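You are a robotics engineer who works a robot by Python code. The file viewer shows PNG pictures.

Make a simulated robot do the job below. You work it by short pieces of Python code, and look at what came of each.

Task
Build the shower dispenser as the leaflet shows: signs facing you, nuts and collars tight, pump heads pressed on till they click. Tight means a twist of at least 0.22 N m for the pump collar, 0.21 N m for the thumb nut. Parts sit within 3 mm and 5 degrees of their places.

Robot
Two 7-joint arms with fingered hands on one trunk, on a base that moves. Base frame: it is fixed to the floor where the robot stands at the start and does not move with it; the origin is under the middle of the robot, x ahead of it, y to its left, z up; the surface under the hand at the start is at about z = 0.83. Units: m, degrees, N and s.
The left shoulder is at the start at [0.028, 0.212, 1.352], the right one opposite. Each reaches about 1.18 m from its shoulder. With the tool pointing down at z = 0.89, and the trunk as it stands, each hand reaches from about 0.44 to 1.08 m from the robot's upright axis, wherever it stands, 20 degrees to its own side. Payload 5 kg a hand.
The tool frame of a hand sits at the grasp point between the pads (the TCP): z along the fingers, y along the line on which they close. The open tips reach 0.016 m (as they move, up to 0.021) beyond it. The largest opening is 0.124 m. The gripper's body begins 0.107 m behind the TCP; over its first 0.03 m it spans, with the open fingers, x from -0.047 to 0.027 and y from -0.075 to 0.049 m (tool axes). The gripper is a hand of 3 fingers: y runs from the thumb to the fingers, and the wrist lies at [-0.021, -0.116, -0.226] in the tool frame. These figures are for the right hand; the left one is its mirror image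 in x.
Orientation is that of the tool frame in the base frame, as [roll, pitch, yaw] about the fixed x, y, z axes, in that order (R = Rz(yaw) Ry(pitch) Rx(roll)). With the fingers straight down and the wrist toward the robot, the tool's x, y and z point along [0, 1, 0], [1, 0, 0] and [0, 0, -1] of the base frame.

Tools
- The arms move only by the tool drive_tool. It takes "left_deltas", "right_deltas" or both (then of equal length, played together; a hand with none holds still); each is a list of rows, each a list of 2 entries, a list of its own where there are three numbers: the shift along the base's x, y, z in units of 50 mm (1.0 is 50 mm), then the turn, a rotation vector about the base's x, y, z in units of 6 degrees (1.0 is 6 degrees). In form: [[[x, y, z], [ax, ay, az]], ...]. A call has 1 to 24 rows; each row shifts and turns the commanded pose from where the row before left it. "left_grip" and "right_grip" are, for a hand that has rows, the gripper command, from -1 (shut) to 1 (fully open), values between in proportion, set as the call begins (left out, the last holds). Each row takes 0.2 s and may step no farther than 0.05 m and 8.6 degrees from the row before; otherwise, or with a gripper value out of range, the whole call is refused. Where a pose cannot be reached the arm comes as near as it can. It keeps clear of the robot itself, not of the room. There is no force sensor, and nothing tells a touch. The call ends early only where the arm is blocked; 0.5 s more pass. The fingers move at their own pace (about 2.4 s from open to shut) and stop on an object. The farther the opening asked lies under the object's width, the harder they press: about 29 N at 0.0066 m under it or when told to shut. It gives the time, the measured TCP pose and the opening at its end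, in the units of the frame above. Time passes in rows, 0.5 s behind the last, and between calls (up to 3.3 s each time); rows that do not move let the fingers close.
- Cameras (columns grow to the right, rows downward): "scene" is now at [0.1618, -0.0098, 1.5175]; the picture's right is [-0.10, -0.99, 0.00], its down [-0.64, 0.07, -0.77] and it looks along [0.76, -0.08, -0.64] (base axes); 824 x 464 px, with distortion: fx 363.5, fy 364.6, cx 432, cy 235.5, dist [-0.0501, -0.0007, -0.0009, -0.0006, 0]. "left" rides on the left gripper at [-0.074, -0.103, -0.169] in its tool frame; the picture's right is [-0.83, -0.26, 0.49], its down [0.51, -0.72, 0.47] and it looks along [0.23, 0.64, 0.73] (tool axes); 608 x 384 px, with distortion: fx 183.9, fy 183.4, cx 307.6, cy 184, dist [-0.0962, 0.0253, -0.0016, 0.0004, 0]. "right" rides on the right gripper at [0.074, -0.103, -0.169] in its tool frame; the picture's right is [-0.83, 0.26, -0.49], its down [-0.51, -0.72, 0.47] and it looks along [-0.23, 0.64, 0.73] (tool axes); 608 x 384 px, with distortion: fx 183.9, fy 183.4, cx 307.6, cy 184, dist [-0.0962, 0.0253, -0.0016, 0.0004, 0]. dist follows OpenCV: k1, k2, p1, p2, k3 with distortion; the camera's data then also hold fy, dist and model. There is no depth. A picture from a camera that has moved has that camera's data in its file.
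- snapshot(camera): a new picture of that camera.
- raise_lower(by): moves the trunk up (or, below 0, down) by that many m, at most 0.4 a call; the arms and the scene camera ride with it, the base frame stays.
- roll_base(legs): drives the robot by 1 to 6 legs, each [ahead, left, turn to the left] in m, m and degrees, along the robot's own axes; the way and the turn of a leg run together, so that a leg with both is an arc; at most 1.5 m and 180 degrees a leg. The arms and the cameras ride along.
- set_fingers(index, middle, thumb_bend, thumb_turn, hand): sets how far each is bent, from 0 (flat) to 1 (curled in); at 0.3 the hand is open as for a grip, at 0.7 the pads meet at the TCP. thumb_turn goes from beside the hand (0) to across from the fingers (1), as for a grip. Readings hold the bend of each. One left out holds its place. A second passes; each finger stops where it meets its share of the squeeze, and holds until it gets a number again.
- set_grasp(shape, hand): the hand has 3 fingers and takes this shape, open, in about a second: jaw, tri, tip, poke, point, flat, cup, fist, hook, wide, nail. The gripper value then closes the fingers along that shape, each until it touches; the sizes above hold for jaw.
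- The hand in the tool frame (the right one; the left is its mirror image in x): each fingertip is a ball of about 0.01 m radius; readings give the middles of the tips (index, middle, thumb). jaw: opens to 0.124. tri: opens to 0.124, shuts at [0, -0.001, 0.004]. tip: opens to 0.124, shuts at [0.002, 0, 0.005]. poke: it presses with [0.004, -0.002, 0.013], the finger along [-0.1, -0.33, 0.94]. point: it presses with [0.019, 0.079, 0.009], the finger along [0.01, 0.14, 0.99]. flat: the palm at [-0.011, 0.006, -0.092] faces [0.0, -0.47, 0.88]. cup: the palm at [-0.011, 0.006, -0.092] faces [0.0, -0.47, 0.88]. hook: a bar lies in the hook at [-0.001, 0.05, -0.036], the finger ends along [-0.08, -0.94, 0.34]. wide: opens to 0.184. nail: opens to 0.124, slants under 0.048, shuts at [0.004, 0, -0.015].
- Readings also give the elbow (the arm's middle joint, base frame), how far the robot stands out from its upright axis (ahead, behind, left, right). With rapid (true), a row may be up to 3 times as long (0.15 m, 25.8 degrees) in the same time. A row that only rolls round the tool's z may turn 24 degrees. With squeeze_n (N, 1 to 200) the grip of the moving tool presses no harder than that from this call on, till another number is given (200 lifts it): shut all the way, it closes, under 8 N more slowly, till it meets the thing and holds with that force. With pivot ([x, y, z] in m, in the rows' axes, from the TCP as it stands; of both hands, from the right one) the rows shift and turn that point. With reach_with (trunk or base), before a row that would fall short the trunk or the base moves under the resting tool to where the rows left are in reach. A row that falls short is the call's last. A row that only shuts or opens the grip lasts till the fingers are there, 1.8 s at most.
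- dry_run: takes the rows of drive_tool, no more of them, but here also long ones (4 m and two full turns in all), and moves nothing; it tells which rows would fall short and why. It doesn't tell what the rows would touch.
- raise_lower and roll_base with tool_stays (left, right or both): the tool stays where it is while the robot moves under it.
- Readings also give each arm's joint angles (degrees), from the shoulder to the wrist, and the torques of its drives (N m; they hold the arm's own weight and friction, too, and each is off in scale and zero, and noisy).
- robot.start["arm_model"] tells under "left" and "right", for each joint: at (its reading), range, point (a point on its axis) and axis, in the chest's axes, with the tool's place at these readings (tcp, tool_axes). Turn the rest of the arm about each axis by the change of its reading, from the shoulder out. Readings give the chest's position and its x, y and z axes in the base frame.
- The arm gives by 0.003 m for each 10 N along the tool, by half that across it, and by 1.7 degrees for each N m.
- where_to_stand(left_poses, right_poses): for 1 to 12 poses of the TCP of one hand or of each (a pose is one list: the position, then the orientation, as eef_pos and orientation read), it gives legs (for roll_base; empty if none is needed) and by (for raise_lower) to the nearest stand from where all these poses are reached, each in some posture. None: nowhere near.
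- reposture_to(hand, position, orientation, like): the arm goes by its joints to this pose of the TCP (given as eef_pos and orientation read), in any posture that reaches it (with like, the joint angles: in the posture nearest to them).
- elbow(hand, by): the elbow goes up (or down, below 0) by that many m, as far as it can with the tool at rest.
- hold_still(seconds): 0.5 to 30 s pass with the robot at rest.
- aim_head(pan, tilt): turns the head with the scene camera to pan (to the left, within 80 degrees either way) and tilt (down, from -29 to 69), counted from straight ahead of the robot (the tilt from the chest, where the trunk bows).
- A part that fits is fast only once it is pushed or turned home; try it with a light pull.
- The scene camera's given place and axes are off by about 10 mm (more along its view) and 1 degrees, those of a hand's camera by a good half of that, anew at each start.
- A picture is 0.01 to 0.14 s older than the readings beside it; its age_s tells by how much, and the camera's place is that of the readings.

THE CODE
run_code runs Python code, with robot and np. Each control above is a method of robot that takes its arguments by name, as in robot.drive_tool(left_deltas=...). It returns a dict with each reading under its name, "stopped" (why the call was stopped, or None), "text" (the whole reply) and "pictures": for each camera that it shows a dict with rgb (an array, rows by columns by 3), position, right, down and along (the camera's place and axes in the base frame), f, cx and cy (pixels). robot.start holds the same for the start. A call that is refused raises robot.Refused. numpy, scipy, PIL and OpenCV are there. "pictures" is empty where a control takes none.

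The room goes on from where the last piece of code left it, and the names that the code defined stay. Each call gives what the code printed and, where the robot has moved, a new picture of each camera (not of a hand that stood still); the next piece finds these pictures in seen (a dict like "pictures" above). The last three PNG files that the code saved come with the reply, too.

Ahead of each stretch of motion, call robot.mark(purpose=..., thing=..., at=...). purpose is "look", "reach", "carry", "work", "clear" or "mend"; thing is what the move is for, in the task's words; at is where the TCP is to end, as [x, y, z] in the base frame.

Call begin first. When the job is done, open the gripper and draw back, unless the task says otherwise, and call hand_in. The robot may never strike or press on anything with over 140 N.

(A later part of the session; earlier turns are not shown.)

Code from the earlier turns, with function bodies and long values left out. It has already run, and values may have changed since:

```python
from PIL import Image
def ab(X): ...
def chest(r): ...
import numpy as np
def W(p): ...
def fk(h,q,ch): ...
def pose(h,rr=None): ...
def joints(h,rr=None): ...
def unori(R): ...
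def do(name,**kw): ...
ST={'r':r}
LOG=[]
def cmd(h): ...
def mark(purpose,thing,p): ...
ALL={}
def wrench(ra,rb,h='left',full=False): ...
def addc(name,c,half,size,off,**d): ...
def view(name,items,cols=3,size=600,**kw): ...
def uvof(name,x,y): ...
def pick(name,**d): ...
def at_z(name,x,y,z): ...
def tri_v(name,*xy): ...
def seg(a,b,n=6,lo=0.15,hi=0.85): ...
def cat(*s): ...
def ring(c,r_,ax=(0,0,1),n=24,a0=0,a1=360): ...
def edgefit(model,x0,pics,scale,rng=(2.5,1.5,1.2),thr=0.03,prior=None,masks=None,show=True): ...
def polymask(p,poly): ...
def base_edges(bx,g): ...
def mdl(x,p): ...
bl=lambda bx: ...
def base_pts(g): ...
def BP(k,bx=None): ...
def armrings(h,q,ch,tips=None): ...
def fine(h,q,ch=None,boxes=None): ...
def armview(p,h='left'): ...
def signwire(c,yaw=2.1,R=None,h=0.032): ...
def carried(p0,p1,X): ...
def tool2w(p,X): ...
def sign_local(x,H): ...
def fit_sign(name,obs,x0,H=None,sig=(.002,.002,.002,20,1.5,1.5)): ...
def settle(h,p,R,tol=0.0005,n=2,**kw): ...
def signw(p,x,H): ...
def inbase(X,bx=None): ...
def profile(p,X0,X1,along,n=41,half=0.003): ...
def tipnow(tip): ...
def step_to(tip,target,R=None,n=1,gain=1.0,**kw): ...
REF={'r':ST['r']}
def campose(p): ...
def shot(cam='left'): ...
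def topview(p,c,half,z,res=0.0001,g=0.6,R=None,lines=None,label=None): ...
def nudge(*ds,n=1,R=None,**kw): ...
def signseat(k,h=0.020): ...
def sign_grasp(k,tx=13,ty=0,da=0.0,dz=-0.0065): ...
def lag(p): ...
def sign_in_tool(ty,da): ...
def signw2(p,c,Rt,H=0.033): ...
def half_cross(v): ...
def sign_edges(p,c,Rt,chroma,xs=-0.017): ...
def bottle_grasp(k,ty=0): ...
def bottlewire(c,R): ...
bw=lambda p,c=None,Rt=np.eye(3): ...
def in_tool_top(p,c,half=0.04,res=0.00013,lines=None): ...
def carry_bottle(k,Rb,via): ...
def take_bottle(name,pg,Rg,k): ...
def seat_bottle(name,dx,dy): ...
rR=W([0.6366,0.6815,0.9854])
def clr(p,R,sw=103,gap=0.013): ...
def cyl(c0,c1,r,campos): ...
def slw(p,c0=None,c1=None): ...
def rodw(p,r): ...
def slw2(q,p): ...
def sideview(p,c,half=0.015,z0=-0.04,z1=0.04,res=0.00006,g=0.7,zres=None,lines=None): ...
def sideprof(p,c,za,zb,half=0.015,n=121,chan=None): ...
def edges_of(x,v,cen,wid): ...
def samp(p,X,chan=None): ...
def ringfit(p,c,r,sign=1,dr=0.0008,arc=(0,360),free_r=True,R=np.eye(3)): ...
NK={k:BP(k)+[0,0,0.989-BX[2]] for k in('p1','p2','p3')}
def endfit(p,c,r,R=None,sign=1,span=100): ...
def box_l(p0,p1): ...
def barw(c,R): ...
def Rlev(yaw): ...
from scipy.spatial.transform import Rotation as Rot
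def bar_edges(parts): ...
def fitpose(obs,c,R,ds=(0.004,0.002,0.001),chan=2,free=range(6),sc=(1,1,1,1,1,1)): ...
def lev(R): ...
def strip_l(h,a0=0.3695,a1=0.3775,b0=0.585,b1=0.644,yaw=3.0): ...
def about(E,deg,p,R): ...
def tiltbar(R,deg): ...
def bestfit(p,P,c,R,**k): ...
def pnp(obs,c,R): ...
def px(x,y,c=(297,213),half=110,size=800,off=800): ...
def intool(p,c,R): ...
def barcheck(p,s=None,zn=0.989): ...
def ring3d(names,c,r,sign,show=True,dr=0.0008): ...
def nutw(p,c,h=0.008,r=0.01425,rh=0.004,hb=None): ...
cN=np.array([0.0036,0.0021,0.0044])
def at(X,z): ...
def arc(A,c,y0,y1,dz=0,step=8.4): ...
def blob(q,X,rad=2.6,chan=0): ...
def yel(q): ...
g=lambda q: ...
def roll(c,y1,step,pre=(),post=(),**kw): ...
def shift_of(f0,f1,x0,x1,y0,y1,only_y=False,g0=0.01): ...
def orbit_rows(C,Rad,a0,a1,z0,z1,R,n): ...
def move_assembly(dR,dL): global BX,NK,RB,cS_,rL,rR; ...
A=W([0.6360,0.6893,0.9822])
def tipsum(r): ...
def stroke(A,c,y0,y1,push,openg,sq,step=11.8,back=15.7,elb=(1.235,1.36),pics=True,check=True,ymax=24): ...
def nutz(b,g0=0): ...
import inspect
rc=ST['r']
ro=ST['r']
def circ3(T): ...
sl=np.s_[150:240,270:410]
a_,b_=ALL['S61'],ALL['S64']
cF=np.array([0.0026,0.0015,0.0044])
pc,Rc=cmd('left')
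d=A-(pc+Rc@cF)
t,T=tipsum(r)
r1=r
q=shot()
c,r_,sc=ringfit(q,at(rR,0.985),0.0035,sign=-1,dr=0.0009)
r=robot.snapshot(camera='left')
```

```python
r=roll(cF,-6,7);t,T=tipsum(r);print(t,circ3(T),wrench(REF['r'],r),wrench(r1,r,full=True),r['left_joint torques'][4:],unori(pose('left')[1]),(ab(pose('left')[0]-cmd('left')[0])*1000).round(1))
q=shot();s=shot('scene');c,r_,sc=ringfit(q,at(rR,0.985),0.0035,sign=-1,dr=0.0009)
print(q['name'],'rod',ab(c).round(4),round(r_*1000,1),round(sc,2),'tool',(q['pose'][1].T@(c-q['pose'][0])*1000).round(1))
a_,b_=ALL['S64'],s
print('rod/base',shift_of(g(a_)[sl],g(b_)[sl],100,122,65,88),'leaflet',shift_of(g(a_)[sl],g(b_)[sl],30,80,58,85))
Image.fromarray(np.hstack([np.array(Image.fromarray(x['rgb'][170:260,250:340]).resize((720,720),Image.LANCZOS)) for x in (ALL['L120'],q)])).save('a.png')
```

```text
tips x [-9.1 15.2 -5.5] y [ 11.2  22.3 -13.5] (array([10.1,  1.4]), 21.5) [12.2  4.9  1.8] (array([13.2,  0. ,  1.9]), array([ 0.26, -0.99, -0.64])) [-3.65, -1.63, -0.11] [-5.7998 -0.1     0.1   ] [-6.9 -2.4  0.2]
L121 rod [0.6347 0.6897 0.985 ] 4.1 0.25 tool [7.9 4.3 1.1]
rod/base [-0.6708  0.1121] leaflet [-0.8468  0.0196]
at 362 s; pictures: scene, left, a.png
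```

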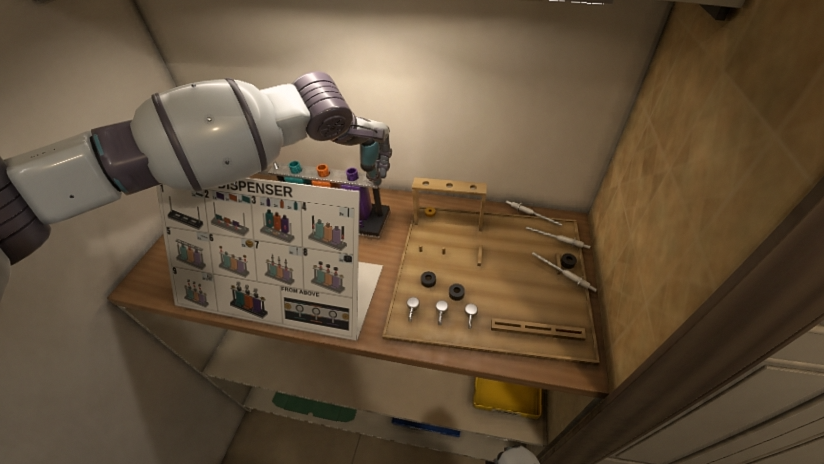

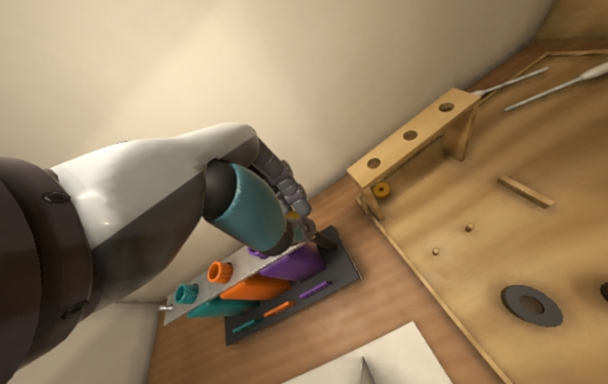

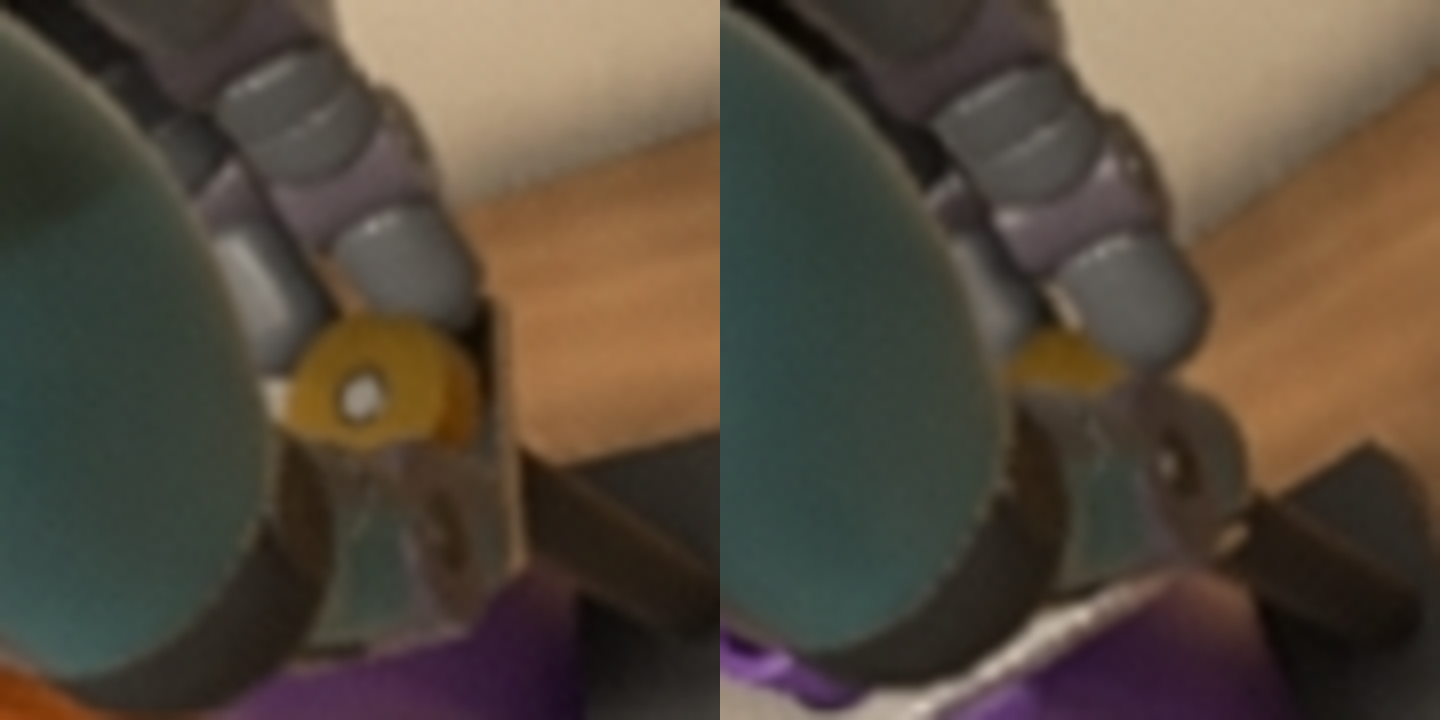

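```python
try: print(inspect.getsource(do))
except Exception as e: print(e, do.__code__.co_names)
ch=chest(ST['r']);pts,axs,t,R=fk('left',joints('left'),ch)
for i in range(3,7):
    P=R.T@(pts[i]-t);a=R.T@axs[i];print(i+1,P.round(4),a.round(3),'moment arm',np.cross(a,-P).round(4))
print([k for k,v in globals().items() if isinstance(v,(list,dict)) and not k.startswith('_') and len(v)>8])
for r_ in (rc,ro,REF['r'],r1,ST['r']): print(r_['clock'],r_['left_joint angles'],r_['left_joint torques'],r_['left_bend'],r_['left_finger_gap'],r_['left_fingertips'])
```

```text
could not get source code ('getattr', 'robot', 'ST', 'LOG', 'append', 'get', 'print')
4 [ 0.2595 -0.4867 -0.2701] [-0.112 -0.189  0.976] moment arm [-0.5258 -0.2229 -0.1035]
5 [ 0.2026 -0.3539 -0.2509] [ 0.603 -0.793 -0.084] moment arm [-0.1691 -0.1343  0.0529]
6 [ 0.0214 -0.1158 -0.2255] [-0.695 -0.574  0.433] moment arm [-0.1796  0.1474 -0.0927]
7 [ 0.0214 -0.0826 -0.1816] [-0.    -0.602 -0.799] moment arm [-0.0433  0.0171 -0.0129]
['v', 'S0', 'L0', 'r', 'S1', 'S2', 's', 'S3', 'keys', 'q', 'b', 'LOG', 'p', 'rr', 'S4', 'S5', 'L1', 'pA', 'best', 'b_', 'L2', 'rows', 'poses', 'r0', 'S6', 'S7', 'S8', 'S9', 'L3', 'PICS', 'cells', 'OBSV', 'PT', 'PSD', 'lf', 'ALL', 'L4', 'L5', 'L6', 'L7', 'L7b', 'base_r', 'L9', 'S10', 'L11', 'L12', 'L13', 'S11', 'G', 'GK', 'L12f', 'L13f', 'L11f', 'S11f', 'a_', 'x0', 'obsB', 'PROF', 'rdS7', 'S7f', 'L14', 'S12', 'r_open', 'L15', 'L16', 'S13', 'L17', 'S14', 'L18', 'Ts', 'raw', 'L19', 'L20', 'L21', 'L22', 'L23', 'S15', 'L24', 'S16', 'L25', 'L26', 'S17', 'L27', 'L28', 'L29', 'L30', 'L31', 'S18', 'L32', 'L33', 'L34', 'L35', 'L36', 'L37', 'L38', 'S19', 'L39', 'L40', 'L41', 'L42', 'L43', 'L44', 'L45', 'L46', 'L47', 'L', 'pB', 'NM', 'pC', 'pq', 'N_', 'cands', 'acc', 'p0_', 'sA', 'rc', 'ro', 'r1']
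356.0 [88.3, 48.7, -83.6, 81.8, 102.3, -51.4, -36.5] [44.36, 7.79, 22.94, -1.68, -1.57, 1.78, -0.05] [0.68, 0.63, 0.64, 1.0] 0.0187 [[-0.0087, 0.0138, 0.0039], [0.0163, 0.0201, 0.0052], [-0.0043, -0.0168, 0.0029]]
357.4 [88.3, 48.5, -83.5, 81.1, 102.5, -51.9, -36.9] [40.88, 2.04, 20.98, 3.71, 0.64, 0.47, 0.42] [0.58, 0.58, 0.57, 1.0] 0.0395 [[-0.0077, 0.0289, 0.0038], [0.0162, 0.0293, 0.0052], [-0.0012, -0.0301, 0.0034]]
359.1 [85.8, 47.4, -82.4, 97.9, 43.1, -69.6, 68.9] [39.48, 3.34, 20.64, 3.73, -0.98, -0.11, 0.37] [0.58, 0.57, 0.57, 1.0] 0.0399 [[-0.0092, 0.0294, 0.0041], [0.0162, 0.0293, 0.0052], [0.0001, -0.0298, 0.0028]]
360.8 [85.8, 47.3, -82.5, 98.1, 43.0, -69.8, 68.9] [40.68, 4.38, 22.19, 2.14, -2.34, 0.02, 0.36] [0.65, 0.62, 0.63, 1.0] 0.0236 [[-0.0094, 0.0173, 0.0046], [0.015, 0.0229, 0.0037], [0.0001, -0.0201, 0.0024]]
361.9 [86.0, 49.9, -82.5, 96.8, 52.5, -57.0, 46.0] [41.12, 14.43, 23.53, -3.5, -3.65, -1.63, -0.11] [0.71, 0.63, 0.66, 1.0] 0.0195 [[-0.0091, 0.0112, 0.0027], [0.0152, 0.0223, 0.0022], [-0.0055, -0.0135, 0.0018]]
at 362 s; pictures: none, as the robot has not moved
```

```python
print(type(LOG[-1]),len(LOG));print(LOG[-1] if not isinstance(LOG[-1],dict) else LOG[-1].keys()) if False else None
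e=LOG[-1];print([type(x) for x in e] if isinstance(e,(tuple,list)) else list(e.keys())[:40])
```

```text
<class 'tuple'> 185
[<class 'str'>, <class 'dict'>]
at 362 s; pictures: none, as the robot has not moved
```

```python
print(LOG[-1][1].keys())
for i,(n,r_) in enumerate(LOG):
    if 'clock' in r_ and r_['clock']>262:
        T=np.array(r_['left_fingertips'])*1000;R_=Rot.from_euler('xyz',r_['left_orientation'],degrees=True).as_matrix()
        print(i,n[:6],r_['clock'],'yaw %4.0f'%unori(R_)[0],ab(np.array(r_['left_eef_pos'])).round(4),'j',r_['left_joint angles'][4:],'tq',r_['left_joint torques'],'x',T[:,0].round(1),'y',T[:,1].round(1))
```

```text
dict_keys(['stopped', 'text', 'clock', 'left_eef_pos', 'left_orientation', 'left_finger_gap', 'left_shape', 'left_bend', 'left_fingertips', 'left_joint angles', 'left_joint torques', 'left_elbow', 'right_eef_pos', 'right_orientation', 'right_finger_gap', 'right_shape', 'right_bend', 'right_fingertips', 'right_joint angles', 'right_joint torques', 'right_elbow', "left joints allow a turn about the tool's z of", 'trunk travel left (down, up)', 'robot x, y, heading', 'stands out', 'chest position', 'chest axes', 'head pan, tilt', 'pictures'])
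147 drive_ 262.4 yaw   40 [0.6333 0.6851 0.9883] j [45.3, -83.2, 97.2] tq [41.16, -0.65, 20.94, 1.54, -1.58, -0.53, 0.36] x [-7.4 16.3 -0.1] y [ 26.  26. -27.]
148 drive_ 266.2 yaw  -60 [0.6349 0.6793 0.989 ] j [108.2, -49.5, -40.8] tq [40.59, 4.62, 20.04, -1.08, -0.57, 0.35, 0.21] x [-8.7 16.5 -0.5] y [ 18.2  16.9 -21. ]
149 drive_ 266.9 yaw  -60 [0.6354 0.6793 0.9902] j [108.2, -49.9, -40.6] tq [46.7, 6.85, 24.28, -1.21, -0.21, 0.5, 0.24] x [-9.6 16.5 -0.5] y [ 18.2  16.9 -21. ]
150 drive_ 269.1 yaw   42 [0.6332 0.6841 0.9883] j [41.8, -87.9, 95.1] tq [41.85, 1.41, 20.62, 3.65, -1.46, -0.37, 0.42] x [-8.1 15.9 -0.1] y [ 29.   29.4 -29.8]
151 drive_ 273.0 yaw  -66 [0.6341 0.678  0.9891] j [106.7, -56.4, -47.4] tq [43.15, 6.98, 20.7, 1.0, 0.0, 0.35, 0.2] x [-9.9 15.6 -1.4] y [ 16.4  17.9 -21.1]
152 drive_ 276.3 yaw   42 [0.6336 0.6843 0.9904] j [37.3, -91.3, 91.1] tq [40.87, 3.05, 19.94, 4.63, -1.43, -0.33, 0.36] x [-8.4 15.7  0.1] y [ 27.9  29.  -30.4]
153 drive_ 279.9 yaw  -66 [0.6344 0.6766 0.9898] j [102.4, -59.8, -46.5] tq [43.5, 8.11, 21.89, 0.99, -0.49, 0.92, 0.07] x [-8.6 16.2 -0.9] y [ 16.3  18.7 -20. ]
154 drive_ 283.1 yaw   43 [0.6325 0.6856 0.9899] j [30.9, -95.4, 85.4] tq [40.44, 3.83, 19.35, 6.52, -1.31, -0.06, 0.35] x [-9.4 16.  -0.3] y [ 28.5  27.9 -30.8]
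155 drive_ 286.8 yaw  -66 [0.6357 0.679  0.9895] j [96.9, -64.4, -45.6] tq [41.04, 8.89, 20.73, 4.52, 0.03, 0.12, 0.21] x [-8.6 16.3 -2.3] y [ 17.6  18.2 -20.1]
156 drive_ 290.0 yaw   42 [0.6333 0.6847 0.9891] j [28.2, -96.8, 82.9] tq [39.32, 4.22, 18.39, 6.92, -1.4, -0.11, 0.37] x [-8.  16.5 -0.3] y [ 29.   29.3 -30.3]
157 elbow 292.2 yaw   42 [0.634  0.6845 0.9889] j [50.8, -79.4, 103.7] tq [41.77, -2.44, 20.26, 0.09, -1.13, -0.62, 0.33] x [-8.  16.5 -0.3] y [ 29.   29.3 -30.3]
158 drive_ 296.3 yaw  -66 [0.6337 0.677  0.9877] j [115.4, -50.9, -49.9] tq [44.46, 3.96, 20.94, -2.78, -0.36, 0.69, 0.22] x [-8.5 14.1 -1.6] y [ 15.5  17.8 -21.4]
159 drive_ 299.8 yaw   42 [0.6331 0.6849 0.9886] j [43.9, -85.5, 98.1] tq [41.57, 0.64, 20.68, 2.53, -1.42, -0.43, 0.28] x [-7.9 16.1  0.5] y [ 29.3  28.6 -30.2]
160 drive_ 303.8 yaw  -66 [0.635  0.678  0.9874] j [110.6, -54.2, -48.6] tq [41.21, 5.42, 19.87, -0.1, 0.0, -0.25, 0.05] x [-8.9 15.  -1.6] y [ 17.   16.6 -21.1]
161 drive_ 307.2 yaw   43 [0.6328 0.6842 0.9901] j [39.8, -89.2, 94.5] tq [40.99, 1.68, 19.6, 4.0, -1.49, -0.36, 0.41] x [-8.3 16.5  0. ] y [ 28.7  29.2 -29.7]
162 elbow 308.6 yaw   43 [0.6331 0.682  0.9883] j [51.3, -78.6, 104.9] tq [41.37, -2.4, 20.45, -0.5, -1.22, -0.68, 0.31] x [-8.3 16.5  0. ] y [ 28.7  29.2 -29.7]
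163 drive_ 312.8 yaw  -66 [0.6354 0.6778 0.9885] j [116.0, -50.3, -50.5] tq [41.27, 2.69, 19.99, -0.02, 0.45, -0.44, 0.64] x [-9.  15.6 -0.9] y [ 18.5  19.5 -19.6]
164 drive_ 314.3 yaw  -66 [0.6373 0.6785 0.9878] j [116.0, -50.5, -50.5] tq [42.5, -0.87, 20.89, 1.14, 0.79, 0.21, 0.43] x [-8.  16.   0.6] y [ 28.3  28.9 -30.3]
165 drive_ 315.7 yaw  -10 [0.6334 0.6805 0.9893] j [59.2, -46.0, 48.4] tq [39.36, -1.62, 20.51, 0.7, -0.64, 0.41, 0.43] x [-8.5 16.   0.6] y [ 28.2  28.9 -30.3]
166 set_fi 317.0 yaw  -10 [0.6335 0.6799 0.9861] j [59.2, -46.0, 48.3] tq [38.9, -1.61, 21.19, 1.09, -0.7, 0.52, 0.38] x [-8.  16.   6.8] y [ 46.5  54.4 -66. ]
167 hold_s 317.5 yaw  -10 [0.6335 0.6799 0.9861] j [59.2, -46.0, 48.3] tq [39.2, -1.47, 21.09, 0.97, -0.6, 0.44, 0.34] x [-8.  14.9  8.8] y [ 46.5  68.2 -76.3]
168 drive_ 322.5 yaw  -10 [0.6314 0.6458 0.9889] j [55.9, -47.8, 51.7] tq [37.51, -1.6, 21.24, 1.06, -0.74, 0.31, 0.4] x [-9.4 15.5  8.2] y [ 47.4 118.4 -81.4]
169 drive_ 326.1 yaw  -10 [0.6319 0.6465 0.9871] j [55.7, -47.6, 51.9] tq [35.47, -0.01, 19.14, 1.52, -0.21, -0.19, 0.22] x [-5.3 15.5  7.8] y [ 48.1 118.4 -77.8]
170 drive_ 328.9 yaw  -10 [0.6338 0.6798 0.9877] j [59.3, -46.1, 48.3] tq [39.27, -1.73, 21.52, 1.01, -0.69, 0.43, 0.4] x [-8.7 15.   0.1] y [ 45.7  47.1 -48.2]
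171 drive_ 331.8 yaw  -10 [0.6335 0.6799 0.9874] j [59.1, -46.1, 48.4] tq [38.21, -0.05, 20.84, 0.92, -0.71, 0.21, 0.42] x [-8.7 15.7 -0.3] y [ 17.9  18.2 -20. ]
172 drive_ 333.5 yaw  -65 [0.6358 0.6772 0.9884] j [114.4, -50.3, -48.6] tq [41.46, 0.85, 20.03, 0.7, 0.51, -0.03, 0.35] x [-8.7 15.7 -0.6] y [ 17.9  18.2 -19.9]
173 drive_ 337.1 yaw   45 [0.6319 0.6849 0.9875] j [45.9, -86.0, 101.9] tq [42.01, -0.85, 20.76, 1.59, -1.5, -0.61, 0.42] x [-8.2 15.2  0.3] y [ 29.9  29.9 -30.8]
174 drive_ 341.1 yaw  -68 [0.635  0.6771 0.9868] j [113.5, -53.8, -51.9] tq [42.46, 4.62, 20.5, -0.03, -0.18, 0.15, 0.41] x [-8.2 16.4 -0.3] y [ 17.2  17.9 -21. ]
175 drive_ 344.7 yaw   45 [0.6307 0.6893 0.9894] j [43.3, -87.5, 99.5] tq [35.98, 2.14, 16.19, 4.05, 0.87, -2.56, 0.1] x [-8.2 14.2 -0.8] y [ 29.8  34.8 -30.9]
176 drive_ 349.1 yaw  -68 [0.6349 0.6774 0.9864] j [111.1, -55.7, -50.7] tq [44.94, 4.3, 22.05, -1.73, -0.65, 1.91, 0.01] x [-8.7 16.3 -4.9] y [ 6.9 33.6 -8.1]
177 drive_ 350.3 yaw  -68 [0.6373 0.6793 0.9879] j [111.1, -55.8, -50.8] tq [41.66, 2.14, 21.05, 3.06, 0.98, 0.33, 0.37] x [-7.9 16.3 -0.3] y [ 32.5  30.6 -33.1]
178 drive_ 352.6 yaw   36 [0.6303 0.6887 0.9867] j [41.6, -83.6, 90.7] tq [40.39, 2.03, 20.2, 3.79, -1.31, -0.3, 0.4] x [-7.3 16.2  0.3] y [ 27.8  28.9 -30.7]
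179 drive_ 353.9 yaw   36 [0.6309 0.6882 0.9867] j [41.6, -83.9, 90.6] tq [41.27, 1.28, 20.07, 3.72, -1.45, -0.53, 0.46] x [-7.7 16.3 -0.4] y [ 18.3  20.1 -20.6]
180 drive_ 356.0 yaw  -58 [0.634  0.6797 0.9868] j [102.3, -51.4, -36.5] tq [44.36, 7.79, 22.94, -1.68, -1.57, 1.78, -0.05] x [-8.7 16.3 -4.3] y [ 13.8  20.1 -16.8]
181 drive_ 357.4 yaw  -58 [0.6367 0.6834 0.9883] j [102.5, -51.9, -36.9] tq [40.88, 2.04, 20.98, 3.71, 0.64, 0.47, 0.42] x [-7.7 16.2 -1.2] y [ 28.9  29.3 -30.1]
182 drive_ 359.1 yaw   15 [0.6332 0.687  0.988 ] j [43.1, -69.6, 68.9] tq [39.48, 3.34, 20.64, 3.73, -0.98, -0.11, 0.37] x [-9.2 16.2  0.1] y [ 29.4  29.3 -29.8]
183 drive_ 360.8 yaw   14 [0.6321 0.6858 0.9872] j [43.0, -69.8, 68.9] tq [40.68, 4.38, 22.19, 2.14, -2.34, 0.02, 0.36] x [-9.4 15.   0.1] y [ 17.3  22.9 -20.1]
184 drive_ 361.9 yaw   -6 [0.6267 0.6851 0.987 ] j [52.5, -57.0, 46.0] tq [41.12, 14.43, 23.53, -3.5, -3.65, -1.63, -0.11] x [-9.1 15.2 -5.5] y [ 11.2  22.3 -13.5]
at 362 s; pictures: none, as the robot has not moved
```

```python
def linkframes(h,q,ch):
    pts,axs,t,R=fk(h,q,ch);return pts,axs,t,R
def greg(r_,prev=None):
    "gravity regressors per joint: first moments along the later joints' axes and links"
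    q=np.array(r_['left_joint angles']);pts,axs,t,R=fk('left',q,chest(r_));gz=np.array([0,0,1.])
    V=[]  # (link index, vector)
    for k in range(7):
        if k<6:
            e1=axs[k];e2=axs[k+1]-(axs[k+1]@e1)*e1;e2/=np.linalg.norm(e2);e3=np.cross(e1,e2);V+=[(k,e2),(k,e3)]
        else: V+=[(k,R[:,0]),(k,np.cross(axs[6],R[:,0]))]
    return np.array([[ (np.cross(v,gz)@axs[j] if k>=j else 0) for k,v in V] for j in range(7)])
RD=[r_ for n,r_ in LOG if 'clock' in r_]
sg=np.zeros((len(RD),7));Q=np.array([r_['left_joint angles'] for r_ in RD])
for i in range(1,len(RD)):
    d=Q[i]-Q[i-1];sg[i]=np.where(abs(d)>0.25,np.sign(d),sg[i-1]*0.5)
GR=np.array([greg(r_) for r_ in RD]);TQ=np.array([r_['left_joint torques'] for r_ in RD])
GM=[];RES=np.zeros_like(TQ)
for j in range(7):
    X=np.c_[GR[:,j,2*j:],np.ones(len(RD)),sg[:,j]];w=np.ones(len(RD))
    for it in range(30):
        x=np.linalg.solve((X*w[:,None]).T@X+1e-5*np.eye(X.shape[1]),(X*w[:,None]).T@TQ[:,j]);e=TQ[:,j]-X@x;s_=1.48*np.median(abs(e));w=1/(1+(e/(1.5*s_))**2)
    GM.append(x);RES[:,j]=e;print(j+1,'sigma %.2f'%s_,'zero,fric',x[-2:].round(2),x[:-2].round(2)[-6:])
SIG=1.48*np.median(abs(RES),axis=0)
def est(r_,d,c,sig=SIG,pm=0.06):
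    pts,axs,t,R=fk('left',joints('left',r_),chest(r_));X=t+R@np.array(c);J=np.array([np.r_[R.T@np.cross(axs[j],X-pts[j]),R.T@axs[j]] for j in range(7)])
    s2=np.sqrt(sig**2+(0.05*d)**2);H=(J/s2[:,None]).T@(J/s2[:,None])+np.diag([1e-4]*3+[1/pm**2]*2+[1e-2]);C=np.linalg.inv(H);x=C@((J/s2[:,None]).T@(d/s2))
    return 'F tool %s Mz cw %.2f +-%.2f chi %.1f'%(x[:3].round(1),x[5],np.sqrt(C[5,5]),(((J@x-d)/s2)**2).sum())
for i,r_ in enumerate(RD):
    if r_['clock']>245:
        T=np.array(r_['left_fingertips'])*1000;R_=Rot.from_euler('xyz',r_['left_orientation'],degrees=True).as_matrix()
        c=circ3(T)[0]/1000 if T[0,1]<20 else [0.0036,0.001]
        print(r_['clock'],'yaw %4.0f'%unori(R_)[0],'closed' if T[0,1]<20 else 'open  ','xt %.1f'%T[2,0],RES[i,4:].round(2),est(r_,RES[i],[*c,0.003]))
```

```text
1 sigma 0.73 zero,fric [-20.34   0.26] [ 2.82  0.82 -2.19  0.91  0.16 -1.04]
2 sigma 0.66 zero,fric [-2.44 -0.1 ] [ 26.66 -30.6  -10.85 -99.18  21.23  11.94]
3 sigma 0.58 zero,fric [0.1  0.07] [-0.78 -1.45 -4.47 -3.75 -0.21  0.24]
4 sigma 0.45 zero,fric [ 0.47 -0.09] [ 5.51  3.24 -1.78 -0.39 -1.26  2.22]
5 sigma 0.15 zero,fric [-0.74 -0.01] [ 0.02  1.21 -3.45  0.19 -0.42  0.91]
6 sigma 0.11 zero,fric [-0.42  0.01] [-1.86  0.04 -0.21 -0.14]
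7 sigma 0.06 zero,fric [0.33 0.  ] [-0.07 -0.08]
245.1 yaw  -60 closed xt 0.2 [-0.17 -0.16 -0.26] F tool [ 1.3 -1.1  2.1] Mz cw 0.16 +-0.09 chi 8.7
248.2 yaw   40 open   xt 0.0 [ 0.08  0.08 -0.06] F tool [ 0.  -0.1  0.5] Mz cw 0.07 +-0.08 chi 2.8
251.9 yaw  -60 closed xt -0.2 [-0.1  -0.29 -0.31] F tool [ 0.8 -2.1 -0.1] Mz cw 0.27 +-0.09 chi 7.4
255.2 yaw   40 open   xt -0.1 [-0.01 -0.07  0.02] F tool [0.2 0.4 0.5] Mz cw -0.03 +-0.08 chi 0.5
259.3 yaw  -60 closed xt -1.6 [-0.63  0.32 -0.38] F tool [ 4.1 -1.1  0.5] Mz cw 0.21 +-0.09 chi 9.2
262.4 yaw   40 open   xt -0.1 [-0.23 -0.07 -0.02] F tool [ 0.   0.6 -0.6] Mz cw 0.02 +-0.08 chi 1.6
266.2 yaw  -60 closed xt -0.5 [-0.44 -0.05 -0.16] F tool [ 2.  -0.7  1.8] Mz cw 0.06 +-0.09 chi 7.0
266.9 yaw  -60 closed xt -0.5 [-0.09  0.13 -0.13] F tool [ 1.9 -3.5 -7. ] Mz cw 0.09 +-0.09 chi 5.0
269.1 yaw   42 open   xt -0.1 [-0.11  0.03  0.04] F tool [-0.1 -0.1 -1. ] Mz cw -0.02 +-0.08 chi 1.1
273.0 yaw  -66 closed xt -1.4 [ 0.06  0.06 -0.17] F tool [ 1.1 -0.7 -1.1] Mz cw 0.15 +-0.08 chi 11.1
276.3 yaw   42 open   xt 0.1 [-0.09 -0.02 -0.02] F tool [0.1 0.5 0.1] Mz cw 0.03 +-0.08 chi 0.7
279.9 yaw  -66 closed xt -0.9 [-0.45  0.62 -0.3 ] F tool [ 4.   0.2 -0.3] Mz cw 0.17 +-0.08 chi 13.2
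283.1 yaw   43 open   xt -0.3 [-0.    0.13 -0.03] F tool [-0.5  0.4  0.3] Mz cw 0.05 +-0.08 chi 1.0
286.8 yaw  -66 closed xt -2.3 [ 0.05 -0.2  -0.16] F tool [-0.  -0.2  0.1] Mz cw 0.21 +-0.08 chi 6.2
290.0 yaw   42 open   xt -0.3 [-0.11  0.03 -0.01] F tool [-0.4  1.   1.5] Mz cw 0.01 +-0.08 chi 1.7
292.2 yaw   42 open   xt -0.3 [ 0.24 -0.04 -0.05] F tool [ 0.5 -0.7 -0.4] Mz cw 0.01 +-0.08 chi 1.7
296.3 yaw  -66 closed xt -1.6 [-0.25  0.46 -0.15] F tool [ 3.1 -1.6 -1.7] Mz cw -0.02 +-0.08 chi 10.0
299.8 yaw   42 open   xt 0.5 [-0.05  0.03 -0.1 ] F tool [ 0.3  0.1 -0.7] Mz cw 0.12 +-0.08 chi 0.6
303.8 yaw  -66 closed xt -1.6 [ 0.07 -0.51 -0.32] F tool [-0.1 -1.8  0.2] Mz cw 0.35 +-0.09 chi 15.4
307.2 yaw   43 open   xt 0.0 [-0.12  0.03  0.03] F tool [-0.2  0.3  0.2] Mz cw -0.02 +-0.08 chi 3.2
308.6 yaw   43 open   xt 0.0 [ 0.16 -0.08 -0.07] F tool [ 0.5 -0.3 -0.3] Mz cw 0.04 +-0.08 chi 3.8
312.8 yaw  -66 closed xt -0.9 [ 0.57 -0.67  0.27] F tool [-2.9 -1.8 -1.1] Mz cw -0.22 +-0.08 chi 4.2
314.3 yaw  -66 open   xt 0.6 [ 0.9  -0.01  0.06] F tool [-2.   2.5 -0.8] Mz cw 0.08 +-0.08 chi 4.0
315.7 yaw  -10 open   xt 0.6 [-0.03 -0.09  0.05] F tool [0.1 0.2 0.9] Mz cw -0.07 +-0.08 chi 0.8
317.0 yaw  -10 open   xt 6.8 [-0.08  0.02  0.  ] F tool [-0.1  0.2  0.5] Mz cw 0.01 +-0.08 chi 1.4
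317.5 yaw  -10 open   xt 8.8 [ 0.02 -0.05 -0.04] F tool [ 0.1 -0.5  0.1] Mz cw 0.04 +-0.08 chi 0.2
322.5 yaw  -10 open   xt 8.2 [-0.07 -0.12  0.02] F tool [ 0.4 -0.2 -0.2] Mz cw -0.05 +-0.08 chi 0.2
326.1 yaw  -10 open   xt 7.8 [ 0.46 -0.62 -0.16] F tool [ 0.9 -3.4  1.2] Mz cw 0.08 +-0.08 chi 1.7
328.9 yaw  -10 open   xt 0.1 [-0.05 -0.07  0.03] F tool [ 0.1 -0.2 -0.1] Mz cw -0.04 +-0.08 chi 0.6
331.8 yaw  -10 closed xt -0.3 [-0.07 -0.28  0.05] F tool [ 0.8 -0.8  0.5] Mz cw -0.10 +-0.08 chi 4.2
333.5 yaw  -65 closed xt -0.6 [ 0.62 -0.27 -0.02] F tool [-1.7  1.1  0.2] Mz cw 0.13 +-0.08 chi 7.3
337.1 yaw   45 open   xt 0.3 [-0.11 -0.06  0.04] F tool [-0.1  0.1 -0.7] Mz cw -0.05 +-0.08 chi 0.8
341.1 yaw  -68 closed xt -0.3 [-0.1  -0.05  0.04] F tool [ 0.4 -1.1 -0.5] Mz cw -0.08 +-0.08 chi 1.5
344.7 yaw   45 open   xt -0.8 [ 2.26 -2.07 -0.28] F tool [ 8.9 -7.   1.9] Mz cw -0.31 +-0.08 chi 1.8
349.1 yaw  -68 closed xt -4.9 [-0.59  1.7  -0.36] F tool [7.3 2.3 0.1] Mz cw 0.08 +-0.09 chi 8.1
350.3 yaw  -68 open   xt -0.3 [ 1.04  0.13 -0.  ] F tool [-1.8  3.2 -0.4] Mz cw 0.14 +-0.08 chi 4.5
352.6 yaw   36 open   xt 0.3 [0.01 0.01 0.02] F tool [ 0.1 -0.2  0.2] Mz cw -0.01 +-0.08 chi 3.6
353.9 yaw   36 closed xt -0.4 [-0.12 -0.21  0.08] F tool [ 0.5 -0.4 -0.6] Mz cw -0.12 +-0.08 chi 3.8
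356.0 yaw  -58 closed xt -4.3 [-1.45  1.32 -0.42] F tool [8.  1.5 0.1] Mz cw 0.12 +-0.09 chi 6.4
357.4 yaw  -58 open   xt -1.2 [0.75 0.04 0.05] F tool [-2.5  3.4  0.8] Mz cw 0.15 +-0.09 chi 8.2
359.1 yaw   15 open   xt 0.1 [ 0.07 -0.26 -0.01] F tool [ 0.7 -0.9 -0. ] Mz cw -0.04 +-0.08 chi 1.6
360.8 yaw   14 closed xt 0.1 [-1.28 -0.13 -0.02] F tool [ 1.7  4.1 -0.4] Mz cw -0.01 +-0.08 chi 4.5
361.9 yaw   -6 closed xt -5.5 [-2.92 -2.17 -0.48] F tool [13.6  1.7 -2.1] Mz cw -0.12 +-0.09 chi 4.6
at 362 s; pictures: none, as the robot has not moved
```

```python
def gripsim(x0,mu,S=29,tg=(16.,16.,-17.),y0=1.0,ang=40,dx=0.,kt=2.1,ka=1.8,rn=13.5,re=21.7,follow=True,nstep=80,xs=(-8.4,16.,0.),rep=(0,.25,.5,.75,1)):
    "planar grip on a fixed nut, in the hand's frame (mm, N); returns rows (angle, torque, side force, nut x, tips)"
    kx=np.array([10,10,kt]);ky=np.array([9.4,9.4,18.7]);cap=np.array([S/2,S/2,S]);sgn=np.array([-1,-1,1.]);xs=np.array(xs);tg=np.array(tg,float)
    P=np.c_[xs,[26.,26.,-26.]];c=np.array([x0,y0],float);cm=P[:,1].copy();st=np.zeros(3);out=[];kn,ks=40.,30.;psi=0;al0=None;stop=np.zeros(3,bool)
    def forces(P,c,st,al0,dpsi):
        d=P-c;L=np.hypot(*d.T);n=d/L[:,None];al=np.arctan2(d[:,0],d[:,1]);N=np.clip(kn*(re-L),0,None)
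        da=(al-al0+np.pi)%(2*np.pi)-np.pi;sl=st+(-da*re+rn*dpsi);ft=np.clip(ks*sl,-mu*N,mu*N);t=np.c_[-n[:,1],n[:,0]]
        return -n*N[:,None]+t*ft[:,None],ft,N,al
    al0=np.arctan2(*(P-c).T);ncl=60
    for k in range(ncl+nstep+1):
        dpsi=np.radians(ang)/nstep if k>ncl else 0;psi+=dpsi;c0=np.array([x0+dx*psi/np.radians(ang),y0])
        Fy=(cm-P[:,1])*ky*sgn;cm=cm+sgn*np.clip((cap-Fy)/ky*0.7,0,0.25);cm=np.where(sgn<0,np.maximum(cm,tg),np.minimum(cm,tg))
        for it in range(400):
            F,ft,N,al=forces(P,c,st,al0,dpsi);g1=-F+np.c_[kx*(xs-P[:,0]),ky*(cm-P[:,1])];g2=F.sum(0)+ka*(c0-c)
            P=P+g1*0.008;dc=g2*0.005;mv=(g1.sum(0)+g2)*0.012;c=c+dc+mv;P=P+mv
            if max(abs(g1).max(),abs(g2).max())<0.02:break
        F,ft,N,al=forces(P,c,st,al0,dpsi);st=ft/ks;al0=al
        if k>=ncl: out.append(np.r_[np.degrees(psi),ft.sum()*rn/1000,F.sum(0)[0],c[0],P[0,1],P[1,1],P[2]])
    return np.array(out)
np.set_printoptions(suppress=True,linewidth=200)
for mu in (0.4,0.7,1.0):
    print('mu',mu,'as done (S26, shut, x0=4)');o=gripsim(4,mu,26,(0,0,0),ang=20,nstep=40);print(o[::10].round(2))
    o=gripsim(4,mu,26,(0,21.5,0),ang=20,nstep=40);print(' middle latched');print(o[::10].round(2))
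```

```text
mu 0.4 as done (S26, shut, x0=4)
[[  0.    -0.07   0.07   4.04  18.64  18.99   0.02 -19.16]
 [  5.     0.01  -0.74   3.59  18.75  18.15  -1.48 -19.13]
 [ 10.     0.06  -1.54   3.15  18.78  17.13  -2.97 -19.11]
 [ 15.     0.11  -2.31   2.72  18.8   16.07  -4.42 -19.02]
 [ 20.     0.14  -3.02   2.33  18.83  15.    -5.83 -18.84]]
 middle latched
[[  0.    -0.04   2.28   5.26  19.28  22.08   1.17 -17.23]
 [  5.     0.04   1.96   5.1   19.41  21.85  -0.07 -16.95]
 [ 10.     0.05   2.41   5.35  19.29  21.95  -0.91 -16.59]
 [ 15.     0.05   2.85   5.59  19.16  22.04  -1.73 -16.17]
 [ 20.     0.06   3.28   5.83  19.05  22.13  -2.55 -15.69]]
mu 0.7 as done (S26, shut, x0=4)
[[  0.    -0.06  -0.     4.    18.87  19.14  -0.01 -19.25]
 [  5.     0.01  -0.91   3.5   19.01  18.28  -1.57 -19.23]
 [ 10.     0.07  -1.75   3.04  19.04  17.28  -3.07 -19.21]
 [ 15.     0.12  -2.53   2.6   19.05  16.24  -4.54 -19.14]
 [ 20.     0.16  -3.28   2.19  19.07  15.19  -5.96 -18.95]]
 middle latched
[[  0.     0.1    0.24   4.13  20.47  21.51   0.12 -17.34]
 [  5.     0.11   0.72   4.41  20.31  21.57  -0.71 -17.08]
 [ 10.     0.12   1.13   4.64  20.2   21.64  -1.57 -16.71]
 [ 15.     0.13   1.54   4.87  20.1   21.71  -2.41 -16.27]
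 [ 20.     0.14   1.93   5.08  20.    21.78  -3.25 -15.78]]
mu 1.0 as done (S26, shut, x0=4)
[[  0.    -0.07   0.04   4.02  18.86  19.17   0.01 -19.26]
 [  5.     0.03  -1.15   3.36  19.14  18.24  -1.7  -19.29]
 [ 10.     0.1   -2.27   2.75  19.28  17.16  -3.35 -19.32]
 [ 15.     0.15  -3.06   2.31  19.25  16.1   -4.82 -19.28]
 [ 20.     0.19  -3.77   1.91  19.17  14.98  -6.22 -19.2 ]]
 middle latched
[[  0.     0.1    0.08   4.04  20.49  21.5    0.03 -17.41]
 [  5.     0.17  -0.75   3.59  20.71  21.5   -1.48 -17.48]
 [ 10.     0.16   0.47   4.25  20.37  21.5   -1.94 -17.23]
 [ 15.     0.17   1.08   4.61  20.33  21.54  -2.65 -16.59]
 [ 20.     0.18   1.41   4.79  20.26  21.58  -3.52 -16.08]]
at 362 s; pictures: none, as the robot has not moved
```

```python
import time;t0=time.time()
for mu,kt in ((0.3,4),(0.4,4),(0.3,2.1)):
    o=gripsim(4,mu,26,(0,21.5,0),ang=20,nstep=20,kt=kt);print(mu,kt,'latched',o[[0,-1]].round(2).tolist())
    o=gripsim(4,mu,13,(0,0,0),ang=94,nstep=60,kt=kt);print(mu,kt,'S13',o[-1].round(2).tolist(),o[:,1].max().round(2))
for mu,kt in ((0.4,2.1),(0.4,4),(0.8,4)):
  for x0 in (-4,-1,2,4):
    o=gripsim(x0,mu,29,(16.5,16.5,-18.5),ang=60,nstep=40,kt=kt);print(mu,kt,x0,'T',o[::8,1].round(2),'Fx',o[::8,2].round(0),'end',o[-1,3:].round(1))
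print(time.time()-t0)
```

```text
0.3 4 latched [[0.0, -0.03, 3.9, 6.16, 18.19, 22.29, -0.04, -16.73], [20.0, 0.05, 7.34, 8.07, 15.85, 22.59, -2.22, -15.26]]
0.3 4 S13 [94.0, 0.14, 11.7, 10.49, 8.83, 19.2, -4.18, -16.6] 0.14
0.4 4 latched [[0.0, -0.04, 1.73, 4.96, 19.55, 21.98, 0.83, -17.2], [20.0, 0.1, 4.09, 6.26, 18.76, 22.26, -2.03, -15.72]]
0.4 4 S13 [94.0, 0.18, 12.81, 11.11, 8.16, 18.97, -5.43, -14.81] 0.19
0.3 2.1 latched [[0.0, -0.03, 3.84, 6.12, 18.25, 22.29, -0.08, -16.71], [20.0, 0.02, 5.83, 7.23, 17.02, 22.4, -3.14, -15.14]]
0.3 2.1 S13 [94.0, 0.09, 13.27, 11.37, 6.45, 18.47, -8.44, -10.1] 0.12
0.4 2.1 -4 T [0.11 0.19 0.15 0.14 0.17 0.18] Fx [ 0.  1.  5.  8. 10. 12.] end [  2.4  18.6  16.7  -6.3 -19.2]
0.4 2.1 -1 T [0.1  0.11 0.14 0.16 0.17 0.17] Fx [0. 2. 4. 6. 8. 8.] end [  3.6  17.5  16.9  -6.2 -19.1]
0.4 2.1 2 T [-0.03  0.13  0.15  0.17  0.17  0.17] Fx [0. 0. 2. 4. 4. 4.] end [  4.3  17.2  17.1  -5.7 -19. ]
0.4 2.1 4 T [-0.08  0.14  0.15  0.16  0.16  0.16] Fx [ 0. -1.  1.  1.  1.  1.] end [  4.7  17.   17.3  -5.3 -19. ]
0.4 4 -4 T [0.11 0.19 0.15 0.17 0.18 0.18] Fx [0. 3. 7. 8. 8. 8.] end [  0.5  21.1  16.6  -2.3 -19.4]
0.4 4 -1 T [0.1  0.13 0.2  0.22 0.24 0.24] Fx [0. 3. 5. 7. 8. 8.] end [  3.7  17.8  17.1  -3.9 -19.4]
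0.4 4 2 T [-0.03  0.18  0.21  0.23  0.23  0.23] Fx [0. 1. 3. 4. 4. 4.] end [  4.4  17.4  17.3  -3.7 -19.3]
0.4 4 4 T [-0.08  0.19  0.22  0.22  0.22  0.22] Fx [ 0. -0.  1.  1.  1.  1.] end [  4.8  17.2  17.5  -3.5 -19.3]
0.8 4 -4 T [0.11 0.42 0.34 0.28 0.35 0.39] Fx [ 0. -2.  4.  8. 10. 13.] end [  3.2  18.3  16.7  -5.8 -19.1]
0.8 4 -1 T [0.1  0.24 0.29 0.36 0.39 0.39] Fx [0. 1. 4. 6. 9. 9.] end [  4.1  17.5  16.8  -5.5 -19. ]
0.8 4 2 T [-0.02  0.31  0.36  0.39  0.39  0.39] Fx [-0. -0.  2.  4.  4.  4.] end [  4.5  17.3  16.9  -5.1 -19. ]
0.8 4 4 T [-0.07  0.32  0.38  0.38  0.38  0.38] Fx [ 0. -1.  1.  1.  1.  1.] end [  4.8  17.2  17.   -4.8 -19. ]
9.65218734741211
at 362 s; pictures: none, as the robot has not moved
```

```python
for mu,kt in ((0.7,4),(1.0,4),(0.7,2.5)):
    o=gripsim(4,mu,13,(0,0,0),ang=94,nstep=60,kt=kt);print(mu,kt,'S13',o[-1].round(2).tolist(),o[:,1].max().round(2))
for mu,kt in ((0.4,2.5),(0.4,4),(0.8,4)):
  for h in (18,17,16,15):
    o=gripsim(3.5,mu,29,(h-0.5,h-0.5,-h-0.5),y0=0.5,ang=60,nstep=40,kt=kt);print(mu,kt,h,'T',o[::8,1].round(2),'Fx',o[::8,2].round(0),'start',o[0,3:].round(1),'end',o[-1,3:].round(1))
```

```text
0.7 4 S13 [94.0, 0.72, -13.27, -3.36, 22.11, 3.44, -5.42, -19.44] 0.72
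1.0 4 S13 [94.0, 1.04, -3.11, 2.26, 19.91, 1.28, -16.2, -7.5] 1.04
0.7 2.5 S13 [94.0, 0.8, -7.86, -0.38, 20.92, 2.03, -16.33, -12.38] 0.8
0.4 2.5 18 T [-0.04  0.12  0.14  0.14  0.14  0.14] Fx [0. 0. 2. 2. 2. 2.] start [  3.6  18.7  18.5   0.1 -19.7] end [  4.5  17.9  18.1  -3.9 -19. ]
0.4 2.5 17 T [-0.07  0.16  0.17  0.19  0.19  0.19] Fx [-0. -1.  1.  3.  3.  3.] start [  3.5  18.9  18.4  -0.  -19.2] end [  5.   16.9  17.4  -6.1 -18.1]
0.4 2.5 16 T [-0.07  0.14  0.22  0.22  0.22  0.22] Fx [-0. -2. -1.  1.  3.  4.] start [  3.5  18.9  18.4  -0.  -19.2] end [  5.6  15.7  16.7  -7.9 -17.1]
0.4 2.5 15 T [-0.07  0.13  0.24  0.26  0.24  0.23] Fx [-0. -2. -2. -1.  2.  4.] start [  3.5  18.9  18.4  -0.  -19.2] end [  5.9  14.7  15.9  -9.3 -16.1]
0.4 4 18 T [-0.04  0.15  0.17  0.17  0.17  0.17] Fx [0. 1. 2. 2. 2. 2.] start [  3.6  18.7  18.5   0.  -19.7] end [  4.5  18.   18.2  -2.8 -19.2]
0.4 4 17 T [-0.07  0.21  0.23  0.25  0.25  0.25] Fx [-0. -0.  2.  3.  3.  3.] start [  3.5  18.9  18.4  -0.  -19.2] end [  5.2  17.1  17.6  -4.5 -18.3]
0.4 4 16 T [-0.07  0.2   0.29  0.29  0.3   0.3 ] Fx [-0. -1.  0.  3.  4.  4.] start [  3.5  18.9  18.4  -0.  -19.2] end [  5.9  15.9  17.   -6.2 -17.4]
0.4 4 15 T [-0.07  0.19  0.33  0.35  0.32  0.32] Fx [-0. -1. -1.  1.  4.  6.] start [  3.5  18.9  18.4  -0.  -19.2] end [  6.7  14.5  16.3  -7.7 -16.3]
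0.8 4 18 T [-0.03  0.27  0.3   0.3   0.3   0.3 ] Fx [-0. -0.  2.  2.  2.  2.] start [  3.5  18.9  18.5  -0.  -19.8] end [  4.6  18.   17.9  -3.9 -18.9]
0.8 4 17 T [-0.07  0.29  0.42  0.42  0.43  0.43] Fx [-0. -1. -0.  3.  3.  3.] start [  3.5  19.1  18.7  -0.  -19.3] end [  5.2  16.9  17.1  -5.9 -18. ]
0.8 4 16 T [-0.07  0.22  0.52  0.54  0.51  0.51] Fx [-0. -1. -2.  0.  3.  4.] start [  3.5  19.1  18.7  -0.  -19.3] end [  5.8  15.7  16.2  -7.7 -16.8]
0.8 4 15 T [-0.07  0.22  0.5   0.65  0.64  0.58] Fx [-0. -1. -2. -2.  1.  4.] start [  3.5  19.1  18.7  -0.  -19.3] end [  5.8  15.3  15.2  -9.  -15.9]
at 362 s; pictures: none, as the robot has not moved
```

```python
mark('mend','thumb nut',A)
r=do('drive_tool',left_deltas=[[[0,0,0],[0,0,0]]],left_grip=-0.42);print(tipsum(r)[0],r['clock'],r['left_joint torques'])
ro2=r
print('twist that was on:',est(LOG[-2][1],np.array(LOG[-2][1]['left_joint torques'])-np.array(r['left_joint torques']),[0.010,0.0014,0.003]))
A=A+np.array([0,0,-0.003]);cF=np.array([0.0020,0.0003,0.0044]);pc,Rc=cmd('left');d=A-(pc+Rc@cF)
r=roll(cF,16,11,pre=[d]);print(tipsum(r)[0],r['left_fingertips'],r['left_elbow'],r['left_joint torques'],(ab(pose('left')[0]-cmd('left')[0])*1000).round(1))
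def rodtool(q,X=None,z=0.985):
    c,r_,sc=ringfit(q,at(rR if X is None else X,z),0.0035,sign=-1,dr=0.0009)
    t=q['pose'][1].T@(c-q['pose'][0])*1000;print(q['name'],'rod',ab(c).round(4),round(r_*1000,1),round(sc,2),'tool',t.round(1));return t
q=shot();rodtool(q);s=shot('scene')
Image.fromarray(q['rgb'][170:260,250:340]).resize((720,720),Image.LANCZOS).save('a.png')
```

```text
tips x [-7.1 14.8 -0.2] y [ 28.2  27.9 -28.8] 363.7 [38.78, 2.33, 21.46, 4.26, -0.64, 0.64, 0.37]
twist that was on: F tool [14.7  1.8 -2.3] Mz cw -0.17 +-0.09 chi 3.5
tips x [-7.1 15.  -0.2] y [ 28.2  28.9 -28.8] [[-0.0071, 0.0282, 0.005], [0.015, 0.0289, 0.0048], [-0.0002, -0.0288, 0.0031]] [0.9022, 0.3074, 1.2474] [38.14, 2.99, 19.96, 4.53, -0.87, -0.3, 0.29] [ 1.  -1.5  0.8]
L122 rod [0.6359 0.6875 0.985 ] 2.9 0.62 tool [ 2.4 -0.7 -1.1]
at 365 s; pictures: scene, left, a.png
```

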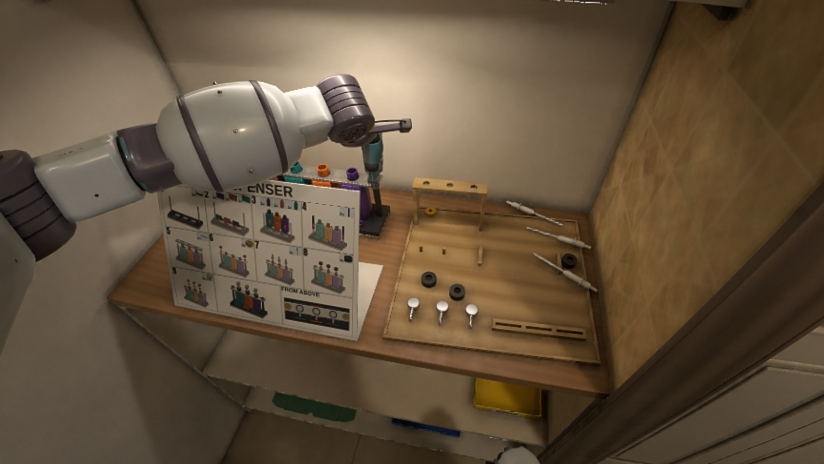

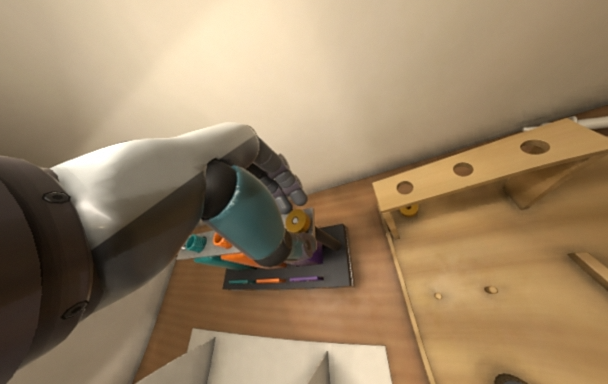

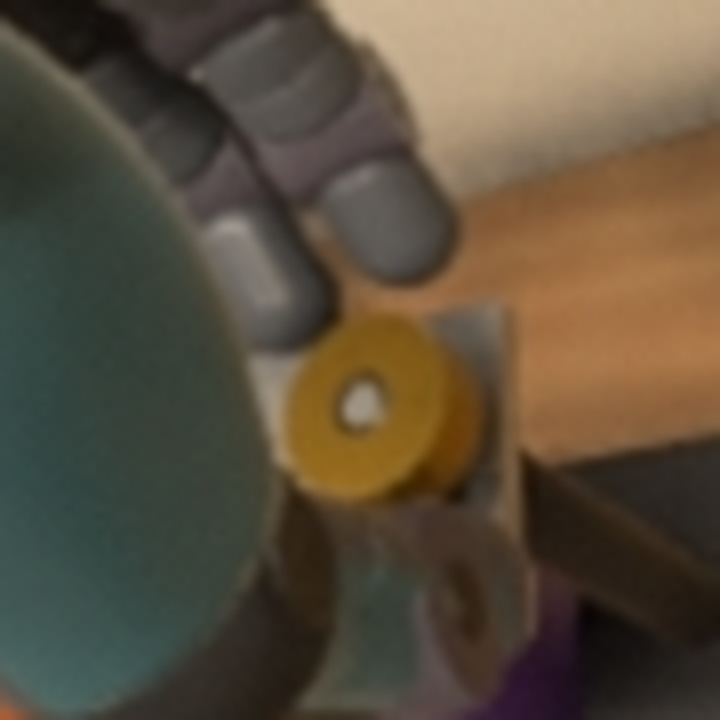

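```python
mark('work','thumb nut',A)
ZR=[[0,0,0],[0,0,0]]
ro3=ST['r']
def tqv(*rs): return np.mean([r_['left_joint torques'] for r_ in rs],0)
def rep(r,base,c=None):
    t,T=tipsum(r);cc=circ3(T);c=[*(cc[0]/1000),0.003] if c is None else c
    print('t %.1f'%r['clock'],'yaw %.0f'%unori(pose('left')[1])[0],t,'z',T[:,2].round(1),cc,'off',(ab(pose('left')[0]-cmd('left')[0])*1000).round(1),'|',est(r,resid(r)-base,c),'tq7',r['left_joint torques'][6]);return T
def resid(r_):
    G_=greg(r_);return np.array([r_['left_joint torques'][j]-np.r_[G_[j,2*j:],1,0]@GM[j] for j in range(7)])
base=np.mean([resid(x) for x in (ro2,ro3,LOG[182][1])],0);print(base.round(2))
r=do('drive_tool',left_deltas=[ZR]*3,left_grip=-0.80,squeeze_n=200);T=rep(r,base);print(r['left_bend'],r['left_finger_gap'])
```

```text
[-0.63 -0.29 -0.8   0.49  0.13 -0.19 -0.03]
t 365.9 yaw 16 tips x [-7.9 15.9 -1.3] y [ 18.4  28.7 -22.5] z [3.4 4.8 1.5] (array([13.8,  0.9]), 27.9) off [ 0.8 -1.8  1. ] | F tool [ 2.4  1.6 -0.5] Mz cw -0.18 +-0.08 chi 1.3 tq7 0.39
[0.66, 0.57, 0.61, 1.0] 0.0304
at 366 s; pictures: scene, left
```

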